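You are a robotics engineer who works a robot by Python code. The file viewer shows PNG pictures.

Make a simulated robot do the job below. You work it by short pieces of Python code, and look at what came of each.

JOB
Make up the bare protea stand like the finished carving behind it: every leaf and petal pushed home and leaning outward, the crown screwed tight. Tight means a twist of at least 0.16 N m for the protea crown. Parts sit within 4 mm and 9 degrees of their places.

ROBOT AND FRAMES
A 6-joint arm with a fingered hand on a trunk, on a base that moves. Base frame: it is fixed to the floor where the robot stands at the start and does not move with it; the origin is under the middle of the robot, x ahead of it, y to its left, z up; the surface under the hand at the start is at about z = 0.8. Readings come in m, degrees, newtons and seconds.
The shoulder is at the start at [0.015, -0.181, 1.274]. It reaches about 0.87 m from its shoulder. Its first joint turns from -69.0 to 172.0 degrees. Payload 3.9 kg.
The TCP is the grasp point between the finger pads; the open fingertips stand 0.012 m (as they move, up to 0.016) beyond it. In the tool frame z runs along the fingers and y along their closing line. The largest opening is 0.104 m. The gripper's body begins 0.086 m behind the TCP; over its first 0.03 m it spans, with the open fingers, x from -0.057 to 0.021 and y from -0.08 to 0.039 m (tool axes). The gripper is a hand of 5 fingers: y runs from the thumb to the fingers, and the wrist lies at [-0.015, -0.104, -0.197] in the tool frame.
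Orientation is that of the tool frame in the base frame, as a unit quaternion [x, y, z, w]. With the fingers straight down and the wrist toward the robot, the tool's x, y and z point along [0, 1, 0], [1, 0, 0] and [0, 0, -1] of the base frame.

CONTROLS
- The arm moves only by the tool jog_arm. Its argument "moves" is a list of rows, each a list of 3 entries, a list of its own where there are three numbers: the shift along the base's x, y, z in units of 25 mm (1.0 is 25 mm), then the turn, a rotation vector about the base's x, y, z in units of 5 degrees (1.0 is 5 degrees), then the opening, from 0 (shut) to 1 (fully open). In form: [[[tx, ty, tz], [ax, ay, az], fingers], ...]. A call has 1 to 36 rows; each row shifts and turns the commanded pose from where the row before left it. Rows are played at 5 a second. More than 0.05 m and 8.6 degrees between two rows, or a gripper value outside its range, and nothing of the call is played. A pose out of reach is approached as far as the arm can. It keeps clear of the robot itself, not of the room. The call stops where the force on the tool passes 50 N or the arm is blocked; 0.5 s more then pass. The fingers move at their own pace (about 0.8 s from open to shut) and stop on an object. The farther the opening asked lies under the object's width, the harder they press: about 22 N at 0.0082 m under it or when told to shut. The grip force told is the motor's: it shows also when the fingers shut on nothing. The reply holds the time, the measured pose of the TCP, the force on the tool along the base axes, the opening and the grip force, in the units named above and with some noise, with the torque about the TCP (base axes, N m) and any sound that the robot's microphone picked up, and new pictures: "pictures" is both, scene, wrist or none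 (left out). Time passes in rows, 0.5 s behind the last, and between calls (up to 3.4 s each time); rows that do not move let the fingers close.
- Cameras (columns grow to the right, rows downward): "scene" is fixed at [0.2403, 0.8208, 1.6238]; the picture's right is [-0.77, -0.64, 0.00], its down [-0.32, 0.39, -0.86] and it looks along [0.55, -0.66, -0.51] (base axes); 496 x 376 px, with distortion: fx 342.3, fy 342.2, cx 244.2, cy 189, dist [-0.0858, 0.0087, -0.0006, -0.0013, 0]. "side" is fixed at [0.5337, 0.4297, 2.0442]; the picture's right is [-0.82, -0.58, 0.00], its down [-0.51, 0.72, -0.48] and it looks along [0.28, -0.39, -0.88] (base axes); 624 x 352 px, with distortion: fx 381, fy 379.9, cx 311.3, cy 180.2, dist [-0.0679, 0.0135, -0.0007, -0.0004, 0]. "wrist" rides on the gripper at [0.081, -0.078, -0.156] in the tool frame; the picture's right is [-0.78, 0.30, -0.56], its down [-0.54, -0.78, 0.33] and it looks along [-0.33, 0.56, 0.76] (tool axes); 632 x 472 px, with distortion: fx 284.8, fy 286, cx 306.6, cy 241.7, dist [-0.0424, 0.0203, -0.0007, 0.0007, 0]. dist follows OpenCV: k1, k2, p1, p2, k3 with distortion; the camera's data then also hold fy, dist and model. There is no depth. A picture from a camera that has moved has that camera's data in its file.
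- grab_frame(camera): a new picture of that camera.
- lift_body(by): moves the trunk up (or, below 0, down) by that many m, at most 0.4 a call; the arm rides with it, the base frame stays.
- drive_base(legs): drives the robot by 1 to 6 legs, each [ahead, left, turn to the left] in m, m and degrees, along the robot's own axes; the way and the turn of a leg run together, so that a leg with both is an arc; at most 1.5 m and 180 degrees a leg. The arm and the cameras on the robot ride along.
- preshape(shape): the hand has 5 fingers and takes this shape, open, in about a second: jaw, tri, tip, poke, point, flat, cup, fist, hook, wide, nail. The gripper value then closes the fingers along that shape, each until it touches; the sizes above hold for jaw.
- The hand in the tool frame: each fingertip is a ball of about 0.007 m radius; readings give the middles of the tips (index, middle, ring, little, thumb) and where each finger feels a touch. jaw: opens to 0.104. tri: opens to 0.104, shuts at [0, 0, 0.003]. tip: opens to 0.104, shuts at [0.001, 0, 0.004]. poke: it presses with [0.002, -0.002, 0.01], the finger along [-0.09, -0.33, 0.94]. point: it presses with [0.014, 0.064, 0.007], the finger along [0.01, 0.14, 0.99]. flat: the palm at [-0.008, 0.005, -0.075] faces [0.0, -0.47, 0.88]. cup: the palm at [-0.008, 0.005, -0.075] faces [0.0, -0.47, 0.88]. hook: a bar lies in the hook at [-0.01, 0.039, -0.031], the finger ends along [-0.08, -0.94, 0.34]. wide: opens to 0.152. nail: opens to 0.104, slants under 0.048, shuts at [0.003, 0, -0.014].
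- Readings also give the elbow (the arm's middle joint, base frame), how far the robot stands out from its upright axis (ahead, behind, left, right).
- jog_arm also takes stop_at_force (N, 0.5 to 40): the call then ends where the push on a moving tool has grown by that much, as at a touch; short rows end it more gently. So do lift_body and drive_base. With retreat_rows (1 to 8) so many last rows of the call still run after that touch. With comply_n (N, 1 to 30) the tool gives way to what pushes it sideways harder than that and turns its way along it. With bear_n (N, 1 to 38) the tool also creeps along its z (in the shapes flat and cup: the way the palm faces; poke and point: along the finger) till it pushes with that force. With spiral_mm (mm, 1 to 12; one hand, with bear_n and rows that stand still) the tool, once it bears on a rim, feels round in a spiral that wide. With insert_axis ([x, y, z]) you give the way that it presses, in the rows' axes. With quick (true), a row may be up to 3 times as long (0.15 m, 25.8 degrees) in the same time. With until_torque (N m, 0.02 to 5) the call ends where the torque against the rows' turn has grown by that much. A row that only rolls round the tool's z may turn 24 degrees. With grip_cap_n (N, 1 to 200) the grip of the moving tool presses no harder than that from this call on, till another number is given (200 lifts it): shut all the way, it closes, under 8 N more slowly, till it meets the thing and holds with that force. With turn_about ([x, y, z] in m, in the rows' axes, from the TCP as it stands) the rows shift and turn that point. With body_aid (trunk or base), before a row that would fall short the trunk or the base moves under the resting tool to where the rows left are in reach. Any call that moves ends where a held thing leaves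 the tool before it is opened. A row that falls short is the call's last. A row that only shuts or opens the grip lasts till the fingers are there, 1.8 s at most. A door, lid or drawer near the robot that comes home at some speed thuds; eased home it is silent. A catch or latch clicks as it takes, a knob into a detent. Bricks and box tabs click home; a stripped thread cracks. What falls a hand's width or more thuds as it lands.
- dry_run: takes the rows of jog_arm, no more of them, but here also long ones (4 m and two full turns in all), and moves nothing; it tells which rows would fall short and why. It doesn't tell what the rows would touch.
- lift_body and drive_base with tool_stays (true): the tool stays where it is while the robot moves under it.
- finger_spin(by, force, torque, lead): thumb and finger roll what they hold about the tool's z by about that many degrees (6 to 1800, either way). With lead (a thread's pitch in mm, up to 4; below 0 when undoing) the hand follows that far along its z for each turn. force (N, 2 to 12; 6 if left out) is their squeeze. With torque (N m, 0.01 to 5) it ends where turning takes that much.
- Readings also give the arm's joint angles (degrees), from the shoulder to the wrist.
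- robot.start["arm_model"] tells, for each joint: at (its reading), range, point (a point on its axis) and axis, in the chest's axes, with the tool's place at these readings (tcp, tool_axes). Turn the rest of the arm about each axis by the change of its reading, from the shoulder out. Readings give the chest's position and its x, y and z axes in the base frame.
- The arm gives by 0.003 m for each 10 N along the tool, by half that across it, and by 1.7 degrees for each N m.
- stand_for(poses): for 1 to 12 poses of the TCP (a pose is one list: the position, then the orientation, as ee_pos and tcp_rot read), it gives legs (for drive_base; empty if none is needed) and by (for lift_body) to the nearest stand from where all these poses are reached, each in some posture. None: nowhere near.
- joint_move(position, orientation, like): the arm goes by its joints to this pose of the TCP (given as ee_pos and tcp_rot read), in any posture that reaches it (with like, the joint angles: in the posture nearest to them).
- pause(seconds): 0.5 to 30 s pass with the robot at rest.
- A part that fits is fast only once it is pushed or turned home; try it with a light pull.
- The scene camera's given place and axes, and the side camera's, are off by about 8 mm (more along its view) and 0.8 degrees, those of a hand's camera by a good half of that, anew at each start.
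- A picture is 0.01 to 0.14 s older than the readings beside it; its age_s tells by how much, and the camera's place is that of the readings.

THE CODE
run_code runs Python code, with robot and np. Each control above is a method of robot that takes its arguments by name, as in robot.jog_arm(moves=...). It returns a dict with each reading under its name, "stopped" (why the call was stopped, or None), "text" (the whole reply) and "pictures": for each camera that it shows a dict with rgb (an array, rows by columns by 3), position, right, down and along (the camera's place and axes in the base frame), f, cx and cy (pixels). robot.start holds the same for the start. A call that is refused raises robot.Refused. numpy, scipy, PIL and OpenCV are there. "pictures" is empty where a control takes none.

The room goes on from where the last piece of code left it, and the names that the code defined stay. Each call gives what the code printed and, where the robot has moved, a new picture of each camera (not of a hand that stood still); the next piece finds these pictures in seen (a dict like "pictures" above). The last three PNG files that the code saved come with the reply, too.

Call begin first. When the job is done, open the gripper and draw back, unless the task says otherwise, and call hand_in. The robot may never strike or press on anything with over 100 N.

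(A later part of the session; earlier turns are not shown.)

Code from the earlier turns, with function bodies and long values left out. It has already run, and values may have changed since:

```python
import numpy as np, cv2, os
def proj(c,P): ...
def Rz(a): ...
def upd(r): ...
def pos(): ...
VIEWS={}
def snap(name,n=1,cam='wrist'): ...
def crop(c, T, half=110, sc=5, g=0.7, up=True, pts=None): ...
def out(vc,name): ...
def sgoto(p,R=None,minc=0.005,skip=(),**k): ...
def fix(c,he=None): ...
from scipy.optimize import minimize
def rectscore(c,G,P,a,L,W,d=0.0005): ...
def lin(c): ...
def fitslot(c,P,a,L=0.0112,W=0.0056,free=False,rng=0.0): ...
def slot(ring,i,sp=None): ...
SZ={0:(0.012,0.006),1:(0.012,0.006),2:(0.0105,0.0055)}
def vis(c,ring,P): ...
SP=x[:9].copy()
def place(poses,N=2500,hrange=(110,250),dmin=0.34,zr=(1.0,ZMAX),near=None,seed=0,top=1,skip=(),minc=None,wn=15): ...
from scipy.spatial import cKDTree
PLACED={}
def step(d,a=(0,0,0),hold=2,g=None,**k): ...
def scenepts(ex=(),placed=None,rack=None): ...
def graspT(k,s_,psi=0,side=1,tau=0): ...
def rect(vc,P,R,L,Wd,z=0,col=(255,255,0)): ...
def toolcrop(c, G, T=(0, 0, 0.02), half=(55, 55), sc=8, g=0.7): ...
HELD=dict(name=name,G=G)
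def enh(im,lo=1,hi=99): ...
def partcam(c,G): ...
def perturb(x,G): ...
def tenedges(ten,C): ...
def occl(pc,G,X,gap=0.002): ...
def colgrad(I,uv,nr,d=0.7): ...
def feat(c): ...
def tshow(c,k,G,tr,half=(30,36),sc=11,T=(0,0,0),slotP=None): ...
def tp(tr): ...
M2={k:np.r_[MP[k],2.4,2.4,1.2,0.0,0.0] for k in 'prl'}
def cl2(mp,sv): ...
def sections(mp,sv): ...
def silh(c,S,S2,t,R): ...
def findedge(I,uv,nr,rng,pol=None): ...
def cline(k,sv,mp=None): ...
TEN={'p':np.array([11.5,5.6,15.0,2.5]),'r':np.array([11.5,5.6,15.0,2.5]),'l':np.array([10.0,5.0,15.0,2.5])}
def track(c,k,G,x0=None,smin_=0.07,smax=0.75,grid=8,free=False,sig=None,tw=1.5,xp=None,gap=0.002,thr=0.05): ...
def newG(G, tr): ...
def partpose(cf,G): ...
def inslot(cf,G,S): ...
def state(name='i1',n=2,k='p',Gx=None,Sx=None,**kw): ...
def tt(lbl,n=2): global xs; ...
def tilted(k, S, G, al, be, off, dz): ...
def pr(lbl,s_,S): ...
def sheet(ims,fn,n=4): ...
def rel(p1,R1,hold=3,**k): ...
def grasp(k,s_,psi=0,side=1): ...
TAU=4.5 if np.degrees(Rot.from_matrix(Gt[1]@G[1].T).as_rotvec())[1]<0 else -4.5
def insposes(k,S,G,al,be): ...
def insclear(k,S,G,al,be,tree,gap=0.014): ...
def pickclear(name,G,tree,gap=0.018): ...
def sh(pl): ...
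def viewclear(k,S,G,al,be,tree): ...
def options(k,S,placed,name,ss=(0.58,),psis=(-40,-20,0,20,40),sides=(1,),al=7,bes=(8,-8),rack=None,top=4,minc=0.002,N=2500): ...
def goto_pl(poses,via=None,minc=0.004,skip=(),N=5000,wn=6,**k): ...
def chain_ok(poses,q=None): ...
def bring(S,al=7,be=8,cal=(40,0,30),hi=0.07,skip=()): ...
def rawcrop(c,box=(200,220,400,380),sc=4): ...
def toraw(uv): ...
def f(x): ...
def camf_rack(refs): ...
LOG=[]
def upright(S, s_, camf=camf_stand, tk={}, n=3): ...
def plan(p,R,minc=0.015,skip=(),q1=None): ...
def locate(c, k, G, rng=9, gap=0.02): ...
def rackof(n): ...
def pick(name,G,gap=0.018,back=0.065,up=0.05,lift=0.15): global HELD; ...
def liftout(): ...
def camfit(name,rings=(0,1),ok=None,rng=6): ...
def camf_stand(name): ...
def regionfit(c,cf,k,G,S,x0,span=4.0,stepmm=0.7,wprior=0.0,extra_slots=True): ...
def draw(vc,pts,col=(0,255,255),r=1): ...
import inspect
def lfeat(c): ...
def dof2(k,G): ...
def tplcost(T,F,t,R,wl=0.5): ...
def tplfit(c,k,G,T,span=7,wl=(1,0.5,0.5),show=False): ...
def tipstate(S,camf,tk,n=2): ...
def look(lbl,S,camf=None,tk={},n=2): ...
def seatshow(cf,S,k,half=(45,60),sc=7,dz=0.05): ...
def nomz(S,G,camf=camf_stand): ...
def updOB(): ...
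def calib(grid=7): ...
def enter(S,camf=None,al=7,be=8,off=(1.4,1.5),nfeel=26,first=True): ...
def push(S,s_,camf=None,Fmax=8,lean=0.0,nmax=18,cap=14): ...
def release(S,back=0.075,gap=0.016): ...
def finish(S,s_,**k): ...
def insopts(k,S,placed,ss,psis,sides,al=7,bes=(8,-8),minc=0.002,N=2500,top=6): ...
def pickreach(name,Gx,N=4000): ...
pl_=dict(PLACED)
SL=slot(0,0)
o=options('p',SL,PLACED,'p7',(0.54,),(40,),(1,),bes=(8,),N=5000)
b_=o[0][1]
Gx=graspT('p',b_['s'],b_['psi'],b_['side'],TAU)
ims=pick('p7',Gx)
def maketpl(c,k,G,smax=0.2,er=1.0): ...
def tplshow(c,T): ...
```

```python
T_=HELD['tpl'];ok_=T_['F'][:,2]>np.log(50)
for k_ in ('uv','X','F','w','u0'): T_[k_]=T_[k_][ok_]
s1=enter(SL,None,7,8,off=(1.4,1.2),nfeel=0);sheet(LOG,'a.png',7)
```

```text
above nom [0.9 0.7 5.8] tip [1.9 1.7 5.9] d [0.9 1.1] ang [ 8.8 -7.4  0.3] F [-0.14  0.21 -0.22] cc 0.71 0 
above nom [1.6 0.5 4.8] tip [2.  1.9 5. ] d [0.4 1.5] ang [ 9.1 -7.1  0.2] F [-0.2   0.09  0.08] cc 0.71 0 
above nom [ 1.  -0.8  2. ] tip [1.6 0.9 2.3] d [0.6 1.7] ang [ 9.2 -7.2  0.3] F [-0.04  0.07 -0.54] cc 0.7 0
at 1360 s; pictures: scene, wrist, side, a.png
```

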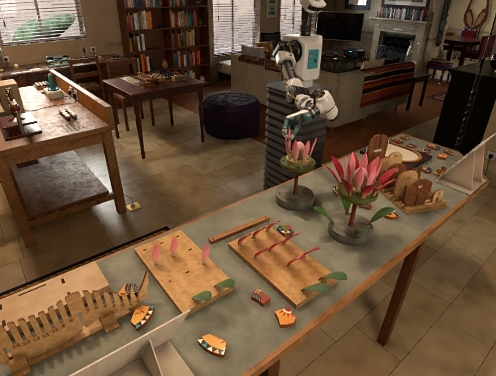

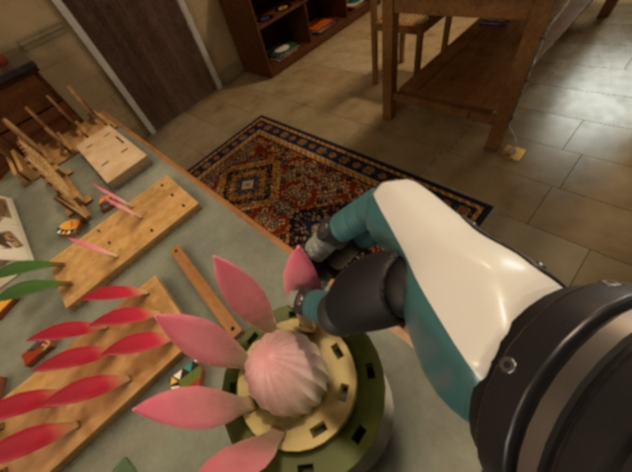

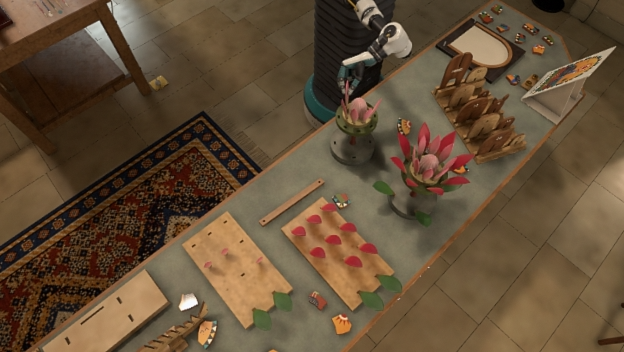

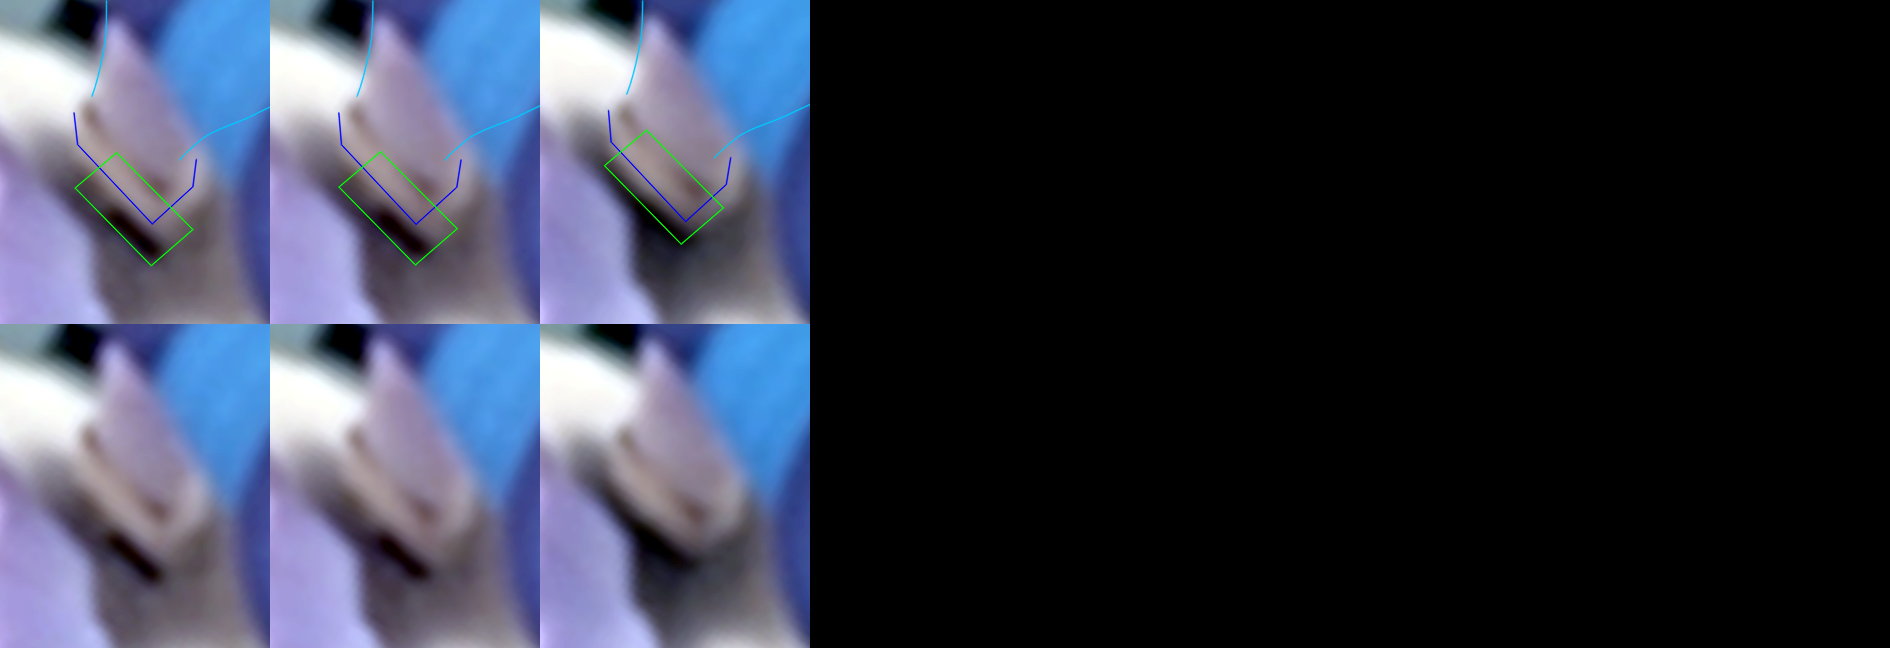

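```python
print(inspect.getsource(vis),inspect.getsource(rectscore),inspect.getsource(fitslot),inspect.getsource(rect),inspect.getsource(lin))
c=fix(VIEWS['i1']);vc=crop(c,[SP[0],SP[1],SP[2]],(100,100),6)
for r_ in (0,1):
    for i in range(8):
        P_,a_=slot(r_,i);rect(vc,P_,Rz(a_),*SZ[r_],col=(0,255,0) if vis(c,r_,P_) else (255,0,0))
        if vis(c,r_,P_): print(r_,i,fitslot(c,P_,a_,*SZ[r_],rng=2.0))
out(vc['rgb'],'a.png')
```

```text
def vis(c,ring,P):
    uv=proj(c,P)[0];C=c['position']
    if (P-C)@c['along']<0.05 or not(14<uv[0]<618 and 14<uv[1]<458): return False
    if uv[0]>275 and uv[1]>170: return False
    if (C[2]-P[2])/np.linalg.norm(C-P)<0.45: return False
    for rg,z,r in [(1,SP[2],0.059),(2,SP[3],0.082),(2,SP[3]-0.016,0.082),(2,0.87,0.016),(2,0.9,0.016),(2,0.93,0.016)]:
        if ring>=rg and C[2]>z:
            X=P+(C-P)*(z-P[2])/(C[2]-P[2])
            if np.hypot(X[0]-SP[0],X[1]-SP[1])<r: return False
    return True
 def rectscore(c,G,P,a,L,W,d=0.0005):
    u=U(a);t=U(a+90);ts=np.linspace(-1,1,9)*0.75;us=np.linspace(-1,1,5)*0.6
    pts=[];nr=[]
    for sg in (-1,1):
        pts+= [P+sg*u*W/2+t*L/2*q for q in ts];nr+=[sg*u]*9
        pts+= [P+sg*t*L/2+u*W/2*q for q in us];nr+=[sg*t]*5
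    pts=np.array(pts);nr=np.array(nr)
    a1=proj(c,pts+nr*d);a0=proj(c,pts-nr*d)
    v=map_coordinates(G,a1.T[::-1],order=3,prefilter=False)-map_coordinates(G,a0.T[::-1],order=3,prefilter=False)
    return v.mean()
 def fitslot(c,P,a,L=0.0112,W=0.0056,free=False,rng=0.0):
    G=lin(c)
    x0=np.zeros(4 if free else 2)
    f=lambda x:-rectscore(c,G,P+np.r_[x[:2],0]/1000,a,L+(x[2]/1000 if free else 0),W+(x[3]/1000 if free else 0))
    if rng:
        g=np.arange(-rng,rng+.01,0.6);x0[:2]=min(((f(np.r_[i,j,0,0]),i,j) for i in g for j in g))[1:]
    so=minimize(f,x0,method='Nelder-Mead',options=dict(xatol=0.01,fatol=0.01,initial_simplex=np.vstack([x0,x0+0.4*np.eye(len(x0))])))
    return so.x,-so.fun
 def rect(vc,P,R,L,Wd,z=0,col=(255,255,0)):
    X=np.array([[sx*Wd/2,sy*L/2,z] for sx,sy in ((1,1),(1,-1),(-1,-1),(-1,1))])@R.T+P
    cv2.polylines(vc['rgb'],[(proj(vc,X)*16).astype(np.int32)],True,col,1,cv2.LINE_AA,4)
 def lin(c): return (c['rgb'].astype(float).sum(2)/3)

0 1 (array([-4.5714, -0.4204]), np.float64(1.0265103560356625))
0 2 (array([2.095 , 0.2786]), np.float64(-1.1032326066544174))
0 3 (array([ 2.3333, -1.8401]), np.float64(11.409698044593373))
at 1360 s; pictures: a.png
```

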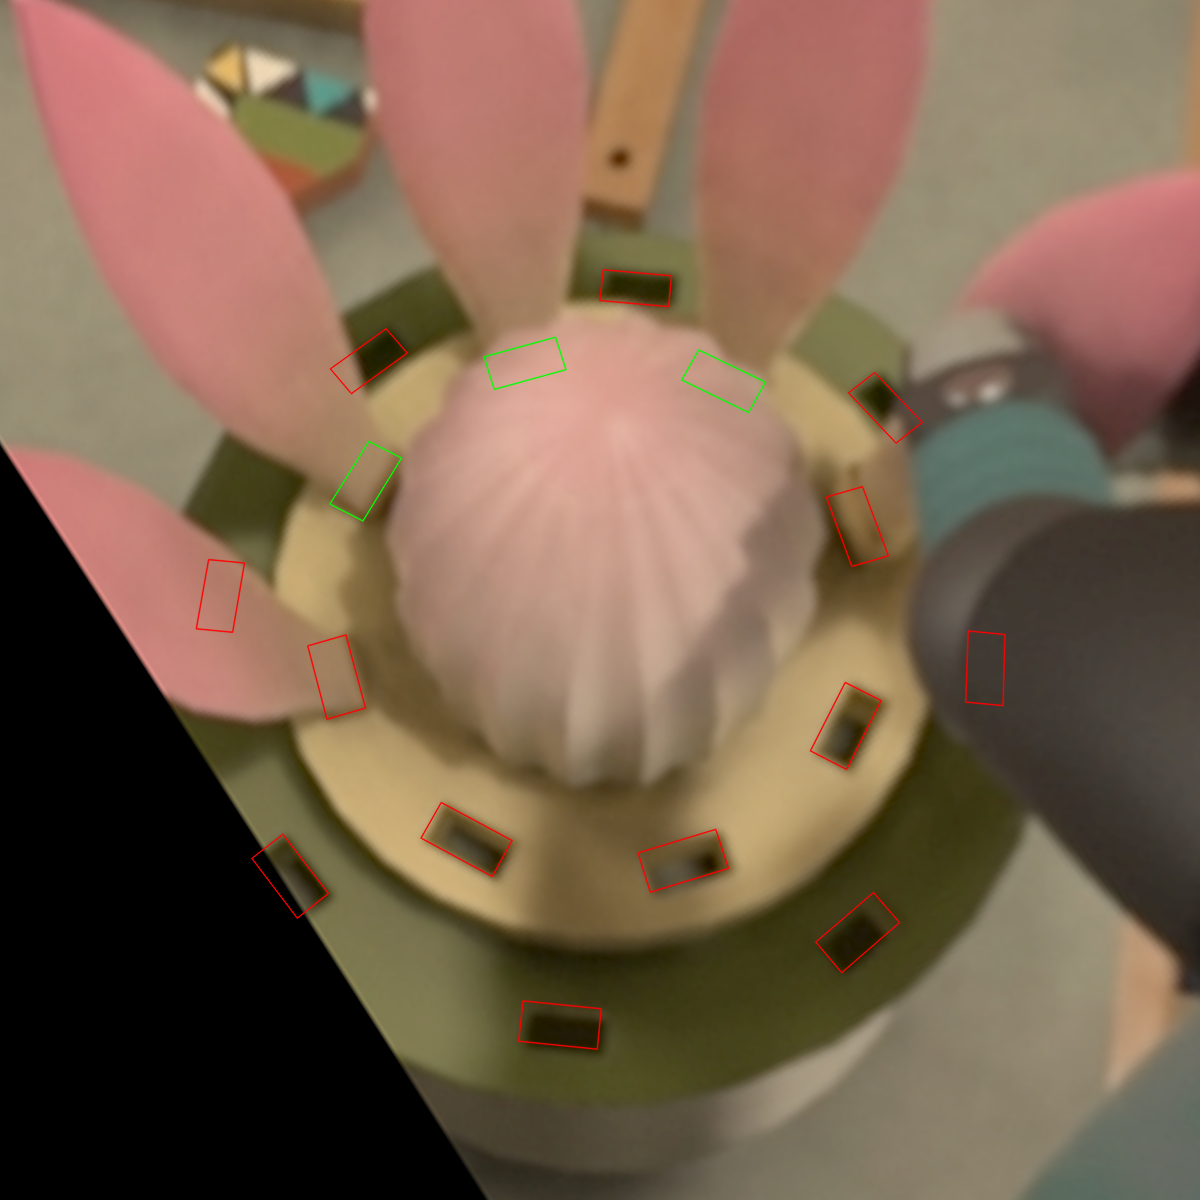

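```python
HPOLY=np.array([(283,275),(298,235),(335,203),(375,178),(420,178),(560,278),(640,275),(640,480),(470,480),(465,425),(400,337),(335,350),(315,338),(283,318)],np.float32)
def vis(c,ring,P):
    uv=proj(c,P)[0];C=c['position']
    if (P-C)@c['along']<0.05 or not(12<uv[0]<620 and 12<uv[1]<461): return False
    if cv2.pointPolygonTest(HPOLY,(float(uv[0]),float(uv[1])),True)>-9: return False
    if (C[2]-P[2])/np.linalg.norm(C-P)<0.4: return False
    for rg,z,r in [(1,SP[2],0.0545),(2,SP[3],0.082),(2,SP[3]-0.016,0.082),(2,0.87,0.016),(2,0.9,0.016),(2,0.93,0.016)]:
        if ring>=rg and C[2]>z:
            X=P+(C-P)*(z-P[2])/(C[2]-P[2])
            if np.hypot(X[0]-SP[0],X[1]-SP[1])<r: return False
    return True
LOG.clear();s1=look('x',SL);Ra_=Rz(SL[1])
step(Ra_@np.r_[np.array([1.2,2.0])-s1['tip'][:2],0.2],hold=3);s1=look('x',SL,n=4);sheet(LOG,'a.png',7)
```

```text
x nom [0.5 0.3 0.7] tip [1.1 2.  1. ] d [0.6 1.7] ang [ 9.3 -7.2  0.4] F [-0.04  0.07 -0.54] cc 0.66 4 
x nom [ 0.5 -0.   1.8] tip [1.1 1.5 2. ] d [0.6 1.5] ang [ 9.1 -7.2  0.4] F [-0.27  0.36 -0.19] cc 0.68 4
at 1361 s; pictures: scene, wrist, side, a.png
```

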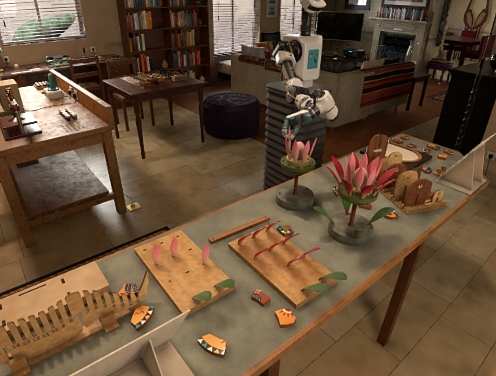

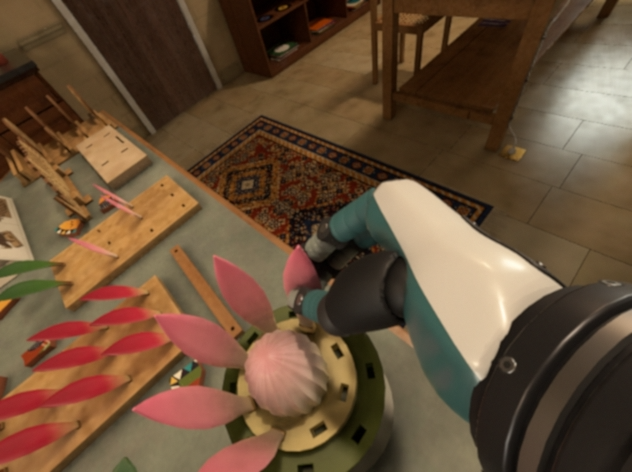

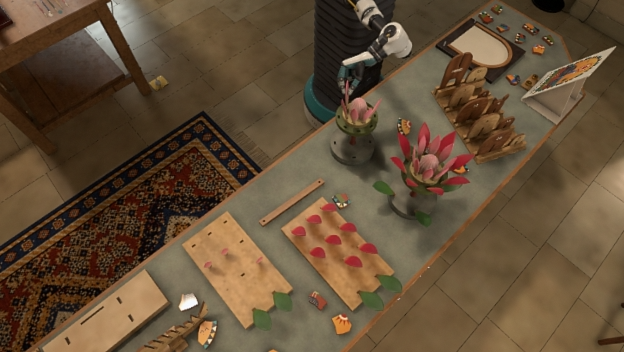

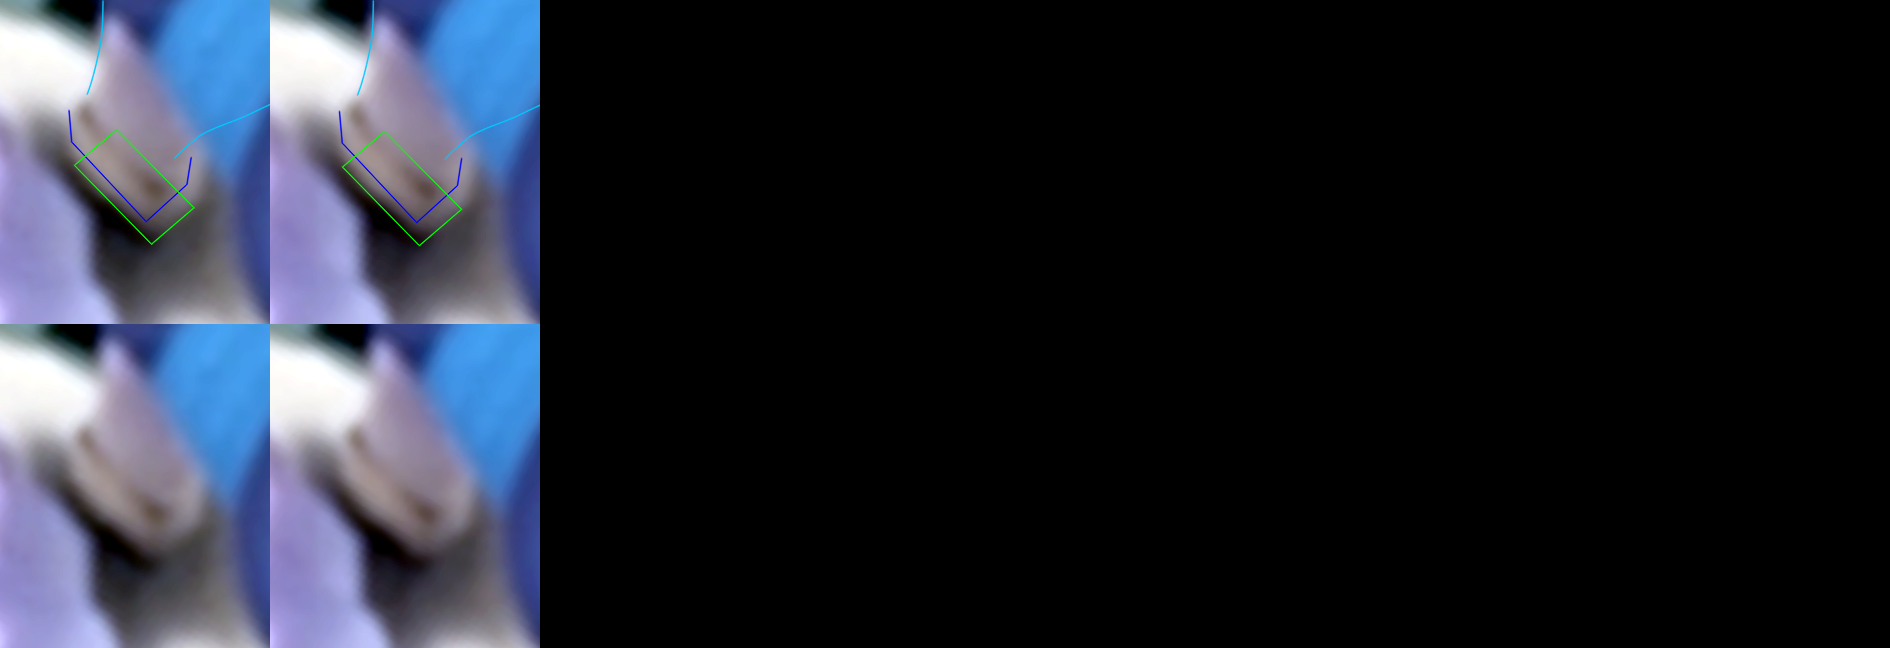

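```python
s1=enter(SL,None,7,8,off=(1.6,2.6),first=False);print(s1['ok']);sheet(LOG[-1::-2][::-1][-7:],'a.png',7)
if s1['ok']:
    s1,im=finish(SL,s1)
    if im is not None: out(im,'b.png')
```

```text
above nom [ 0.5 -0.   1.9] tip [1.2 1.5 2.1] d [0.7 1.5] ang [ 9.1 -7.2  0.4] F [-0.27  0.36 -0.19] cc 0.68 4 
above nom [0.3 1.  1.5] tip [0.9 2.7 1.8] d [0.6 1.6] ang [ 9.2 -7.1  0.4] F [ 0.13 -0.01 -0.31] cc 0.7 4 
above nom [0.4 0.9 2.6] tip [0.9 2.4 2.9] d [0.5 1.6] ang [ 9.  -7.1  0.4] F [-0.38 -0.01 -0.06] cc 0.68 4 
above nom [0.6 1.  2.6] tip [1.1 2.4 2.8] d [0.5 1.5] ang [ 8.9 -7.1  0.3] F [-0.09  0.05  0.26] cc 0.7 4 
feel nom [0.4 1.8 2.2] tip [0.9 3.5 2.5] d [0.6 1.7] ang [ 9.2 -7.2  0.3] F [-0.    0.11  0.07] cc 0.72 4 
feel nom [0.5 1.8 2.2] tip [-3.9 -1.8  2.2] d [-4.3 -3.5] ang [ 5.4 -3.6  1.1] F [ 0.09  0.1  -0.21] cc 0.65 4 
feel nom [ 0.6  2.1 -0.1] tip [-3.8 -1.  -0. ] d [-4.4 -3.1] ang [ 5.8 -3.5  1.1] F [ 0.18 -0.02  0.  ] cc 0.66 4 
feel nom [ 0.3  0.9 -1.6] tip [-3.9 -0.9 -1.4] d [-4.2 -1.6] ang [ 6.8 -3.7  0.9] F [ 0.11 -0.31  0.04] cc 0.59 4 
feel nom [ 0.3  1.6 -1.1] tip [ 0.8  3.5 -0.8] d [0.5 1.9] ang [ 9.5 -7.2  0.3] F [-0.05 -0.14 -0.14] cc 0.59 4 
feel nom [ 0.5  1.4 -2.1] tip [ 1.1  3.3 -1.8] d [0.6 1.9] ang [ 9.3 -7.1  0.3] F [-0.07  0.13 -0.12] cc 0.61 4 
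feel nom [ 0.5  1.4 -2.1] tip [ 1.1  3.2 -1.8] d [0.6 1.8] ang [ 9.3 -7.1  0.2] F [-0.09 -0.31 -0.07] cc 0.55 4 
feel nom [ 0.9  1.4 -2.2] tip [ 1.2  3.6 -1.8] d [0.3 2.2] ang [ 9.6 -7.   0.2] F [-0.09  0.3  -0.1 ] cc 0.65 4 
feel nom [ 0.2  1.1 -4.1] tip [-3.1 -1.6 -4.1] d [-3.4 -2.6] ang [ 6.1 -4.2  1. ] F [ 0.22 -0.12 -0.07] cc 0.51 4 
True
upright nom [-0.6  0.1 -4.8] tip [-3.4  0.5 -4.3] d [-2.8  0.5] ang [ 5.5 -2.8  0.6] F [ 0.2  -0.15  0.02] cc 0.64 5 
upright nom [ 1.3  0.4 -4.4] tip [ 0.9  1.  -4.3] d [-0.4  0.6] ang [ 3.  -1.5 -0. ] F [-0.05  0.17  0.  ] cc 0.78 6 
upright nom [ 0.2  0.7 -7.2] tip [-0.2  0.2 -7.1] d [-0.4 -0.5] ang [-0.3  0.   0.1] F [-0.05 -0.03 -0.22] cc 0.6 6 
push nom [ 0.4  1.  -9.8] tip [-0.4  0.1 -9.7] d [-0.8 -0.9] ang [-0.5  0.3  0.2] F [-0.15  0.04 -0.06] cc 0.57 6 
push nom [  0.5   0.9 -12.5] tip [  0.1  -0.  -12.4] d [-0.4 -1. ] ang [-0.6  0.   0.2] F [0.17 0.25 0.35] cc 0.58 6 
push nom [  0.6   0.9 -14.7] tip [  0.5   1.3 -14.7] d [-0.1  0.4] ang [ 0.4 -0.1  0.1] F [-0.14  0.15  0.36] cc 0.6 6 
push nom [ -0.2   0.6 -16. ] tip [  0.6   1.5 -16.1] d [0.7 0.9] ang [ 0.7 -0.8 -0. ] F [-0.17 -0.05  0.33] cc 0.52 6 
push nom [  0.8   1.  -16.6] tip [  0.6   1.6 -16.6] d [-0.2  0.7] ang [ 0.6 -0.1  0.1] F [ 0.46 -0.3   1.08] cc 0.58 6 
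push nom [  0.9   1.  -17.4] tip [  0.3   3.4 -17.2] d [-0.6  2.4] ang [ 1.8  0.2 -0. ] F [0.28 0.08 1.49] cc 0.59 6 
push nom [  0.8   0.7 -17.9] tip [  0.7   3.6 -17.7] d [-0.2  2.9] ang [ 2.3 -0.  -0.3] F [ 0.39 -0.02  3.79] cc 0.55 6 
push nom [  1.2   0.4 -17.1] tip [  0.5   3.  -16.8] d [-0.7  2.6] ang [ 2.1  0.3 -0.3] F [ 0.26 -0.23  5.57] cc 0.59 6 
push nom [  1.2   0.3 -17.2] tip [  0.5   3.  -16.9] d [-0.8  2.7] ang [ 2.2  0.3 -0.3] F [0.66 0.38 7.65] cc 0.59 6
at 1394 s; pictures: scene, wrist, side, a.png, b.png
```

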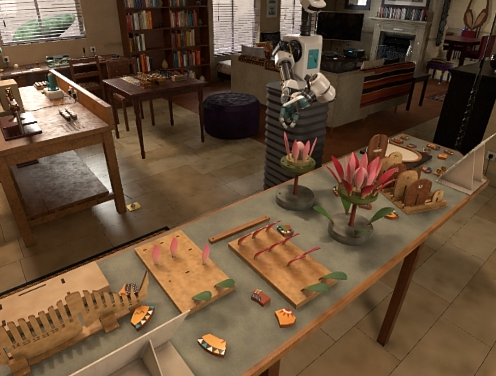

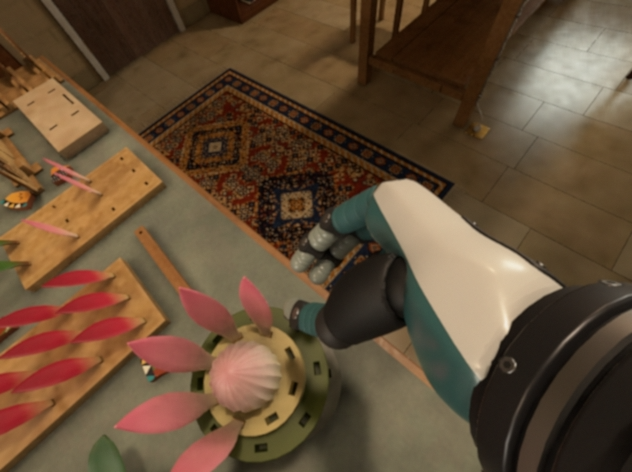

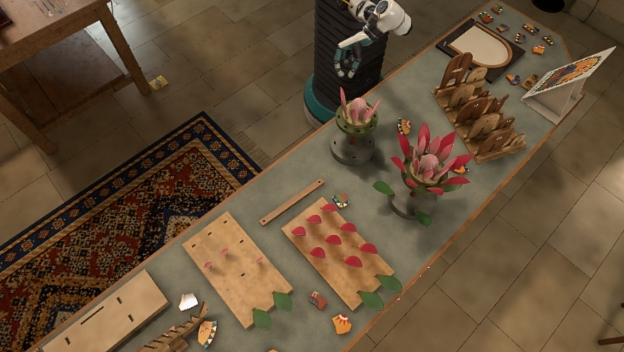

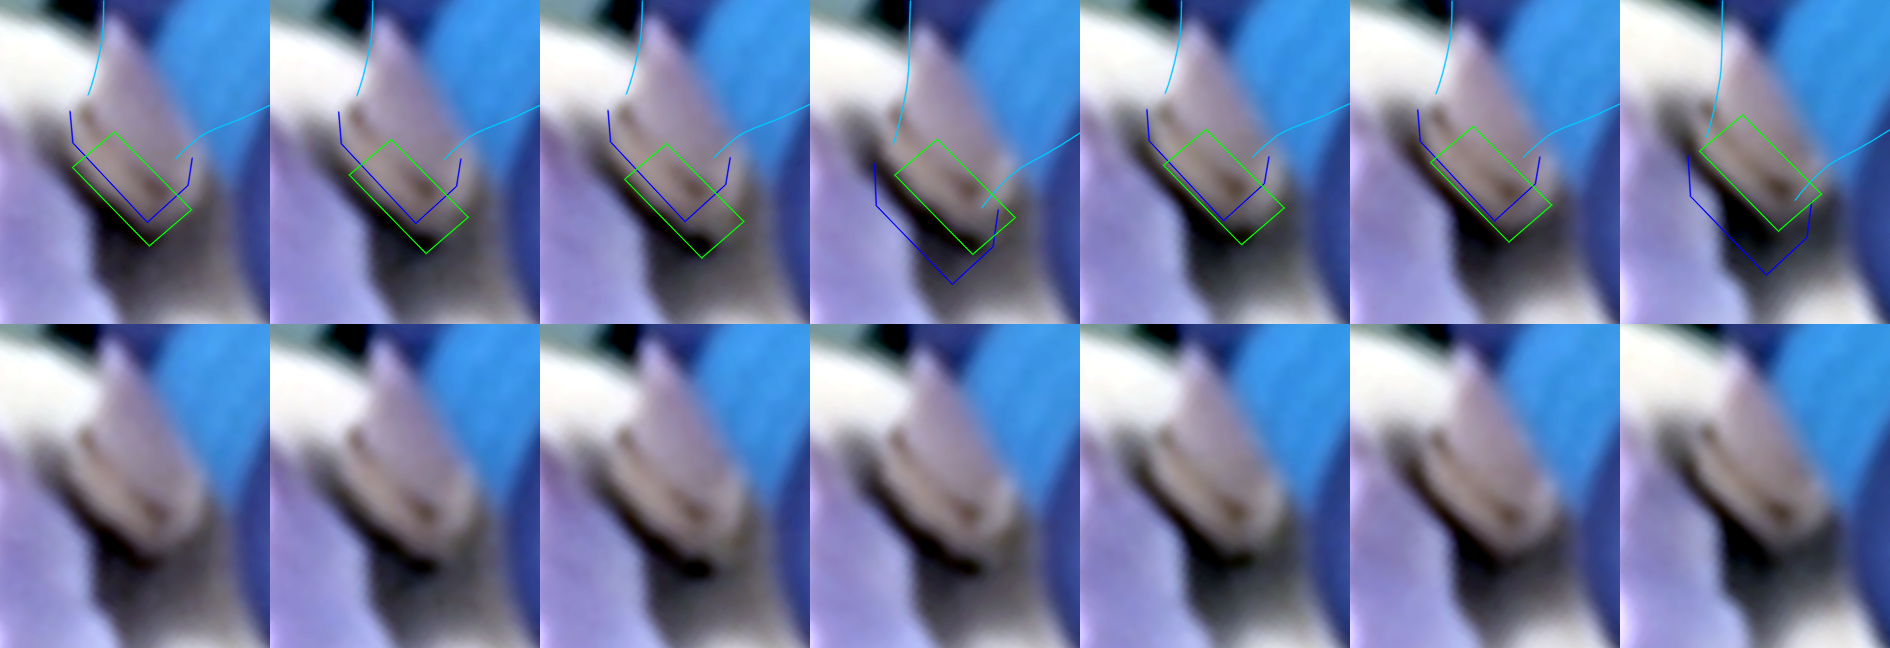

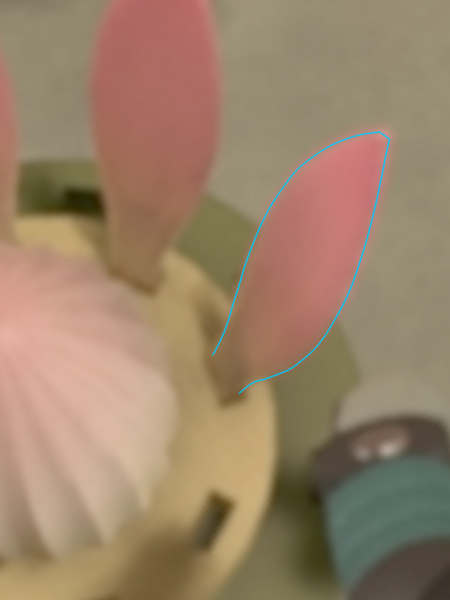

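```python
def tplfit(c,k,G,T,span=7,wl=(1,0.5,0.5),show=False):
    F=lfeat(c);mk=dof2(k,G);wl=np.array(wl)/sum(wl);g=np.arange(-span,span+.01,0.7);d0=T.get('d',np.zeros(2));pw=0.03 if 'd' in T else 0.015
    f=lambda d:tplcost(T,F,*perturb(mk(d),G))@wl
    M=np.array([[f([a,b])-pw*np.hypot(a-d0[0],b-d0[1]) for b in g] for a in g]);i,j=np.unravel_index(M.argmax(),M.shape)
    so=minimize(lambda d:-f(d),[g[i],g[j]],method='Nelder-Mead',options=dict(xatol=0.03,fatol=1e-5,initial_simplex=np.array([g[i],g[j]])+np.array([[0,0],[0.35,0],[0,0.35]])))
    T['d']=so.x;return so.x,-so.fun
def fetch(name,S,s_,psi,be,side=1,al=7,**k):
    Gx=graspT(name[0],s_,psi,side,TAU);tS=cKDTree(scenepts(rack={}));tR=cKDTree(scenepts([name],placed={}))
    ci,cp=insclear(name[0],S,Gx,al,be,tS),pickclear(name,Gx,tR);print('clear',round(ci*1000),round(cp*1000));assert ci>0.003 and cp>0.005
    assert place(insposes(name[0],S,Gx,al,be),N=5000,hrange=(90,280),wn=2) is not None
    ims=pick(name,Gx);liftout();ims.append(cv2.resize(bring(S,al,be,**k),(480,660)));sheet(ims,'a.png',4)
sgoto(pos()+[0,0,0.05],minc=0.0)
SL=slot(0,7);fetch('p4',SL,0.66,-30,8)
```

```text
clear 9 39
base [  1.3978  -0.361  164.6   ] 1.347 S 22.0
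pre 0.1 x [ 1.6  3.5 -0.1 -0.1  0.2 -0.8] tip [0.62 3.65 0.06] ten [11.5  5.8 16.3  2.5] 49 0 0.18
at x [-1.2 -1.3  0.1 -0.1  0.3 -0. ] tip [-1.62 -1.43  0.18] ten [11.5  5.8 16.3  2.5] 30 0 0.11
grip 8.1 [ 0.3  -0.38 -0.03] [[0.0074, 0.0019, 0.0037], [-0.0079, 0.0024, 0.003], None, None, [-0.0005, -0.0029, 0.0029]]
out [[0.0075, 0.0019, 0.0042], [-0.0083, 0.0022, 0.003], None, None, [0.0, -0.0018, 0.0026]]
lifted x [-0.8  0.1 -1.1 -5.5 -1.8  0.2] tip [ 1.94 -8.42 -1.  ] ten [11.5  5.8 16.3  2.5] 43 0 0.2
up [[0.0068, 0.002, 0.004], [-0.0084, 0.0025, 0.0028], None, None, [-0.0006, -0.0018, 0.003]]
base [   1.4386   -0.1855 -126.3   ] 1.351 S 8.3
margin 14.810722066066973
cal x [-0.6 -1.2  0.2 -3.3 -2.2 -0.8] tip [ 2.84 -6.1  -0.18] ten [11.5  5.8 16.3  2.5] 37 19 0.1
at 1448 s; pictures: scene, wrist, side, a.png
```

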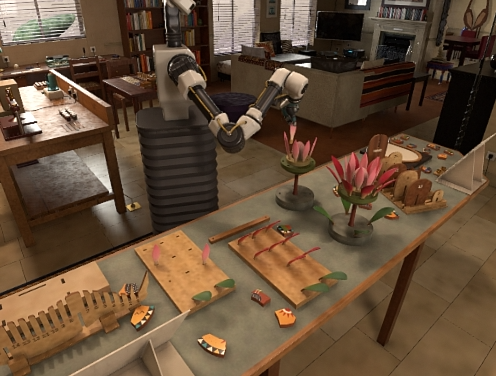

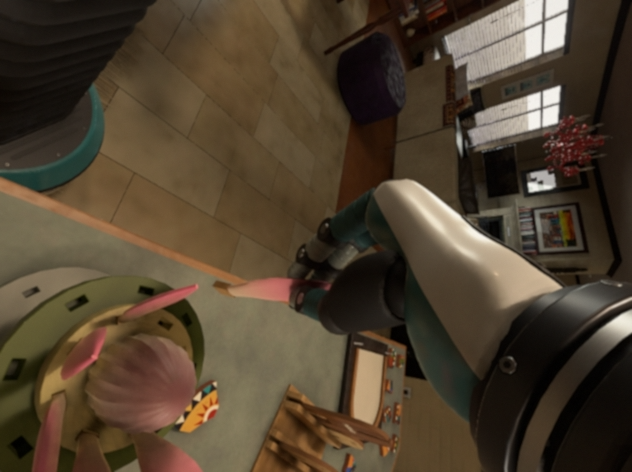

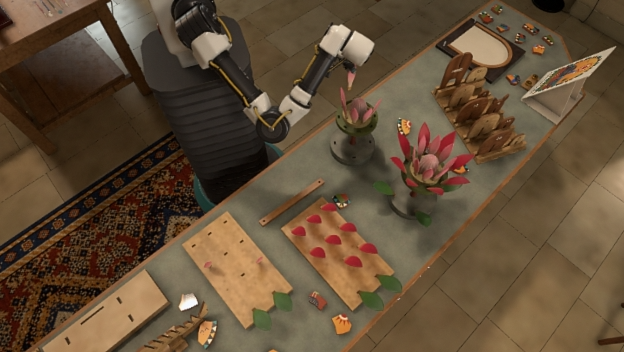

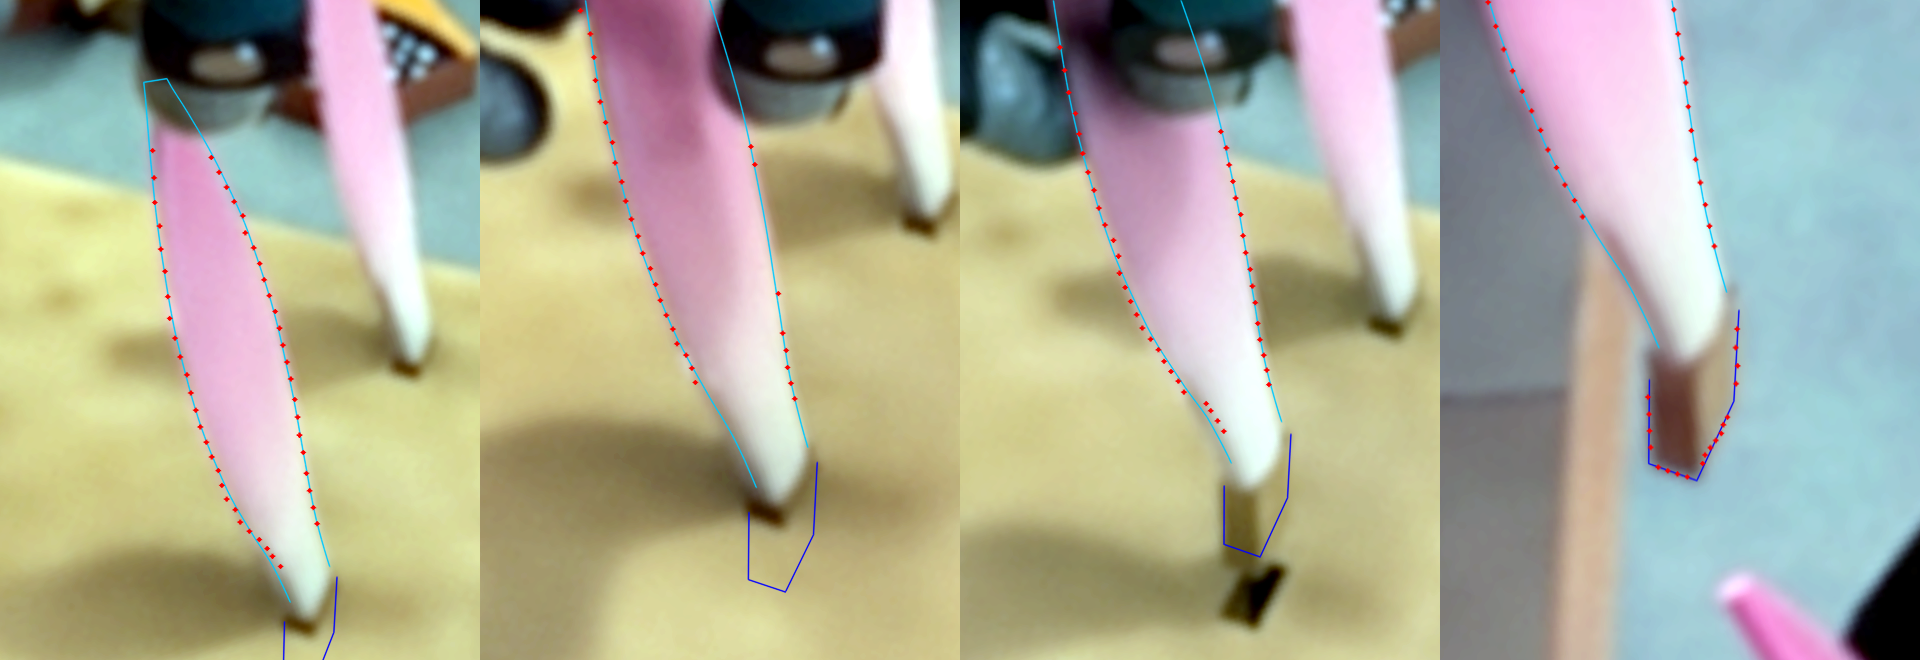

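```python
def insert(S,al=7,be=8,off=(1.5,1.6),camf=None,**k):
    global s1
    s1=enter(S,camf,al,be,off=off,first=k.pop('first',True));print(s1['ok']);sheet(LOG[-1::-2][::-1][-7:],'a.png',7)
    if s1['ok']:
        s1,im=finish(S,s1,camf=camf,**k)
        if im is not None: out(im,'b.png')
Gc_=HELD['Gc'];tS=cKDTree(scenepts(rack={}));print(insclear('p',SL,Gc_,7,8,tS),chain_ok(insposes('p',SL,Gc_,7,8)))
insert(SL)
```

```text
0.011407394726386622 8.987516681623717
above nom [2.  1.3 4.3] tip [1.  2.1 4.5] d [-1.   0.8] ang [ 8.6 -6.2  0.6] F [-0.29  0.04  0.01] cc 0.43 3 
Traceback (most recent call last):
  File "code134", line 8, in <module>
    insert(SL)
    ~~~~~~^^^^
  File "code134", line 3, in insert
    s1=enter(S,camf,al,be,off=off,first=k.pop('first',True));print(s1['ok']);sheet(LOG[-1::-2][::-1][-7:],'a.png',7)
  File "code114", line 11, in enter
    if s_['tr']['conf']<0.45 or np.abs(e).max()>8: raise RuntimeError('bad look')
                                                   ^^^^^^^^^^^^^^^^^^^^^^^^^^^^^^
RuntimeError: bad look
at 1454 s; pictures: scene, wrist, side
```

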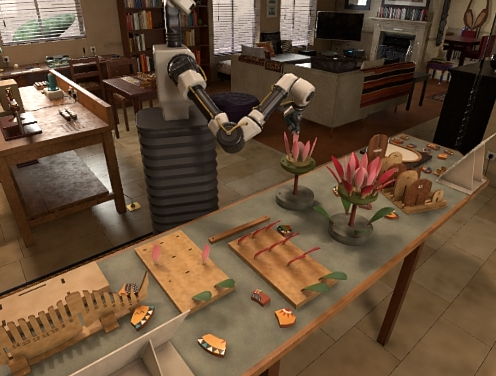

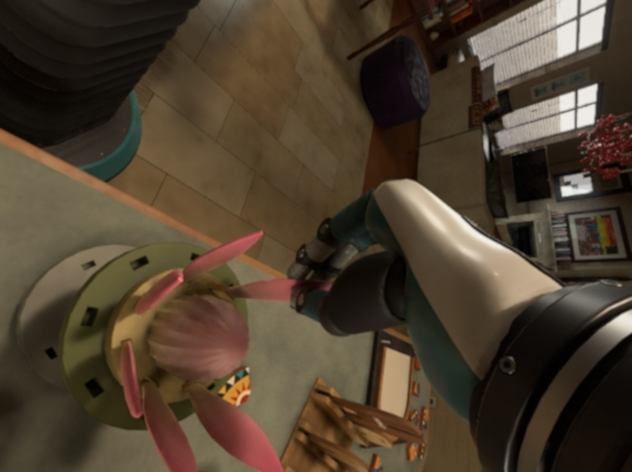

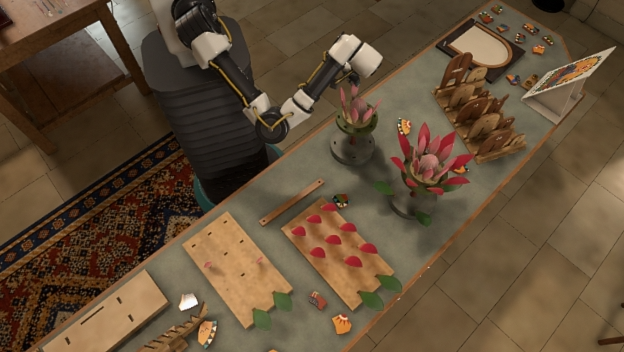

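```python
LOG.clear();s1=look('x',SL,n=6)
a=tshow(s1['c'],'p',HELD['Gc'],s1['tr'],half=(22,26),sc=14,slotP=s1['sp'],T=(0,0,-0.008));b=enh(toolcrop(s1['c'],HELD['Gc'],T=(0,0,-0.008),half=(22,26),sc=14)['rgb']);c_=enh(toolcrop(VIEWS['cal'],HELD['Gc'],T=(0,0,-0.008),half=(22,26),sc=14)['rgb'])
out(np.hstack([a,b,c_]),'a.png');print(s1['cam'])
```

```text
x nom [2.1 1.3 4.3] tip [1.2 1.8 4.4] d [-0.8  0.6] ang [ 8.4 -6.3  0.6] F [-0.29  0.04  0.01] cc 0.43 3 
[-0.0767  0.1109  0.2245]
at 1454 s; pictures: a.png
```

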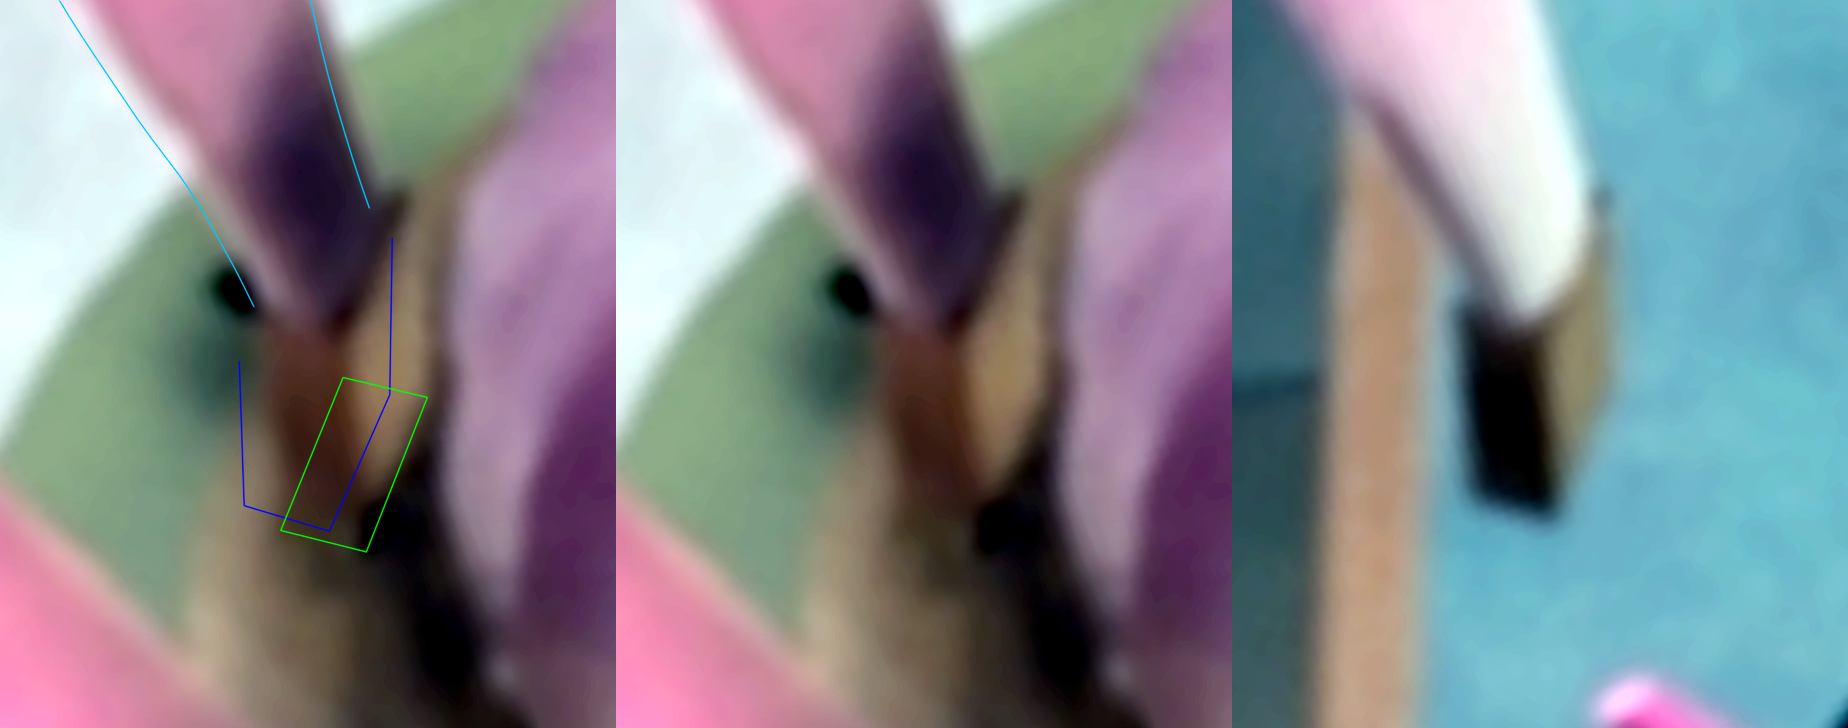

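```python
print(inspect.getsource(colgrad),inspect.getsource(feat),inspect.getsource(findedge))
def addedges(T,c,k,G):
    pc=T['pc'];sv=np.linspace(0.04,0.5,24);X,uv,nr,wd,j=silh(pc,sections(M2[k],sv),sections(M2[k],sv+0.004),np.zeros(3),np.eye(3));w=np.ones(len(X))
    for p,q,n in tenedges(TEN[k],pc['position'])[2:]:
        t=np.linspace(0.3,0.9,4)[:,None];Xe=p+(q-p)*t;u=proj(pc,Xe);du=u[-1]-u[0];n2=np.array([du[1],-du[0]])/np.linalg.norm(du)
        X=np.vstack([X,Xe]);uv=np.vstack([uv,u]);nr=np.vstack([nr,np.tile(n2,(4,1))]);w=np.r_[w,np.ones(4)]
    tg,gm=findedge(c['rgb'].astype(float),uv,nr,1.5);ok=~occl(pc,G,X,0.002)&(gm>0.04)
    T.update(eX=X[ok],euv=tg[ok],enr=nr[ok],eu0=proj(pc,X[ok]));return T
def tplfit(c,k,G,T,span=7,wl=(1,0.5,0.3),show=False,we=1.0):
    F=lfeat(c);F2=feat(c);mk=dof2(k,G);wl=np.array(wl)/sum(wl);g=np.arange(-span,span+.01,0.7);d0=T.get('d',np.zeros(2));pw=0.025 if 'd' in T else 0.015
    def parts(d):
        t,R=perturb(mk(d),G);e=0
        if len(T['eX'])>5: e=np.tanh(colgrad(F2,T['euv']+proj(T['pc'],T['eX']@R.T+t)-T['eu0'],T['enr'],0.7)/0.25).mean()
        return tplcost(T,F,t,R)@wl,e
    f=lambda d:np.dot(parts(d),[1,2*we])
    M=np.array([[f([a,b])-pw*np.hypot(a-d0[0],b-d0[1]) for b in g] for a in g]);i,j=np.unravel_index(M.argmax(),M.shape)
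    so=minimize(lambda d:-f(d)+pw*np.sqrt(((d-d0)**2).sum()+1),[g[i],g[j]],method='Nelder-Mead',options=dict(xatol=0.03,fatol=1e-5,initial_simplex=np.array([g[i],g[j]])+np.array([[0,0],[0.35,0],[0,0.35]])))
    T['d']=so.x;a,b=parts(so.x)
    if show: print(np.round([a,b],2))
    return so.x,(a+2*we*b)/(1+we)
def calib(grid=7):
    k,G=HELD['k'],HELD['G'];upd(robot.pause(seconds=1));c=snap('cal',4)
    tr=track(c,k,G,grid=grid,tw=2.0,sig=np.array([1.0,1.0,0.7,2.5,4,1.2]));print('cal',end=' ');tp(tr)
    G2=newG(G,tr);T=maketpl(c,k,G2);ok_=T['F'][:,2]>np.log(30)
    for k_ in ('uv','X','F','w','u0'): T[k_]=T[k_][ok_]
    HELD.update(Gc=G2,tpl=addedges(T,c,k,G2),cal=tr);return tshow(c,k,G,tr,half=(30,40),sc=8,T=G[0]*0.1)
T_=addedges(HELD['tpl'],VIEWS['cal'],'p',HELD['Gc']);T_.pop('d',None);print(len(T_['eX']))
print(tplfit(VIEWS['cal'],'p',HELD['Gc'],T_,show=True));print(tplfit(VIEWS['i1'],'p',HELD['Gc'],T_,show=True))
LOG.clear();s1=look('x',SL,n=4);sheet(LOG,'a.png',1)
```

```text
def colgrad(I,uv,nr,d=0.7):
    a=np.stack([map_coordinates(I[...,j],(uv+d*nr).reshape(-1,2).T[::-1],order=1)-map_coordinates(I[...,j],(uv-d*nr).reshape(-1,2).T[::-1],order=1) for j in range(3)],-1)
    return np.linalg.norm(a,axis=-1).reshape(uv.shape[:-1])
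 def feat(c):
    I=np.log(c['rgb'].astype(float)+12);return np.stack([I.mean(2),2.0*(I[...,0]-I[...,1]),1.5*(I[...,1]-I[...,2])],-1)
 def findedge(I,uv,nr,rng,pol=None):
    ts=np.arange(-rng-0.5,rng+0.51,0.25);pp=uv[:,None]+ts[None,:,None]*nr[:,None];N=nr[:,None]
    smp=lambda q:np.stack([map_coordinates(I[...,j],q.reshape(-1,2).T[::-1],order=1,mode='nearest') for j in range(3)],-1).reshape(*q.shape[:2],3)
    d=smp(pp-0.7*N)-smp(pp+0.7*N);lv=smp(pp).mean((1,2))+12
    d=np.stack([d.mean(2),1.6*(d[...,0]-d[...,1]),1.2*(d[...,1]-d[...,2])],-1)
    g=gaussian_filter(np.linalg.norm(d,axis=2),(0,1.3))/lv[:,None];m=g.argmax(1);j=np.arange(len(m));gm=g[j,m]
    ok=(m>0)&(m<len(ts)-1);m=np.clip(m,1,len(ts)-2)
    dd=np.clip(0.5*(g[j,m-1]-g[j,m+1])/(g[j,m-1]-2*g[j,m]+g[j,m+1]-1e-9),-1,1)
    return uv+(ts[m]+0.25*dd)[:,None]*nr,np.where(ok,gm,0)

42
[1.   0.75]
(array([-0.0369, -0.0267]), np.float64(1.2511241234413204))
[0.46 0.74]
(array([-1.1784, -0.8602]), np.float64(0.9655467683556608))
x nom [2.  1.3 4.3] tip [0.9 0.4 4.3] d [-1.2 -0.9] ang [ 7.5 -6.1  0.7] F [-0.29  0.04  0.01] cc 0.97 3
at 1454 s; pictures: a.png
```

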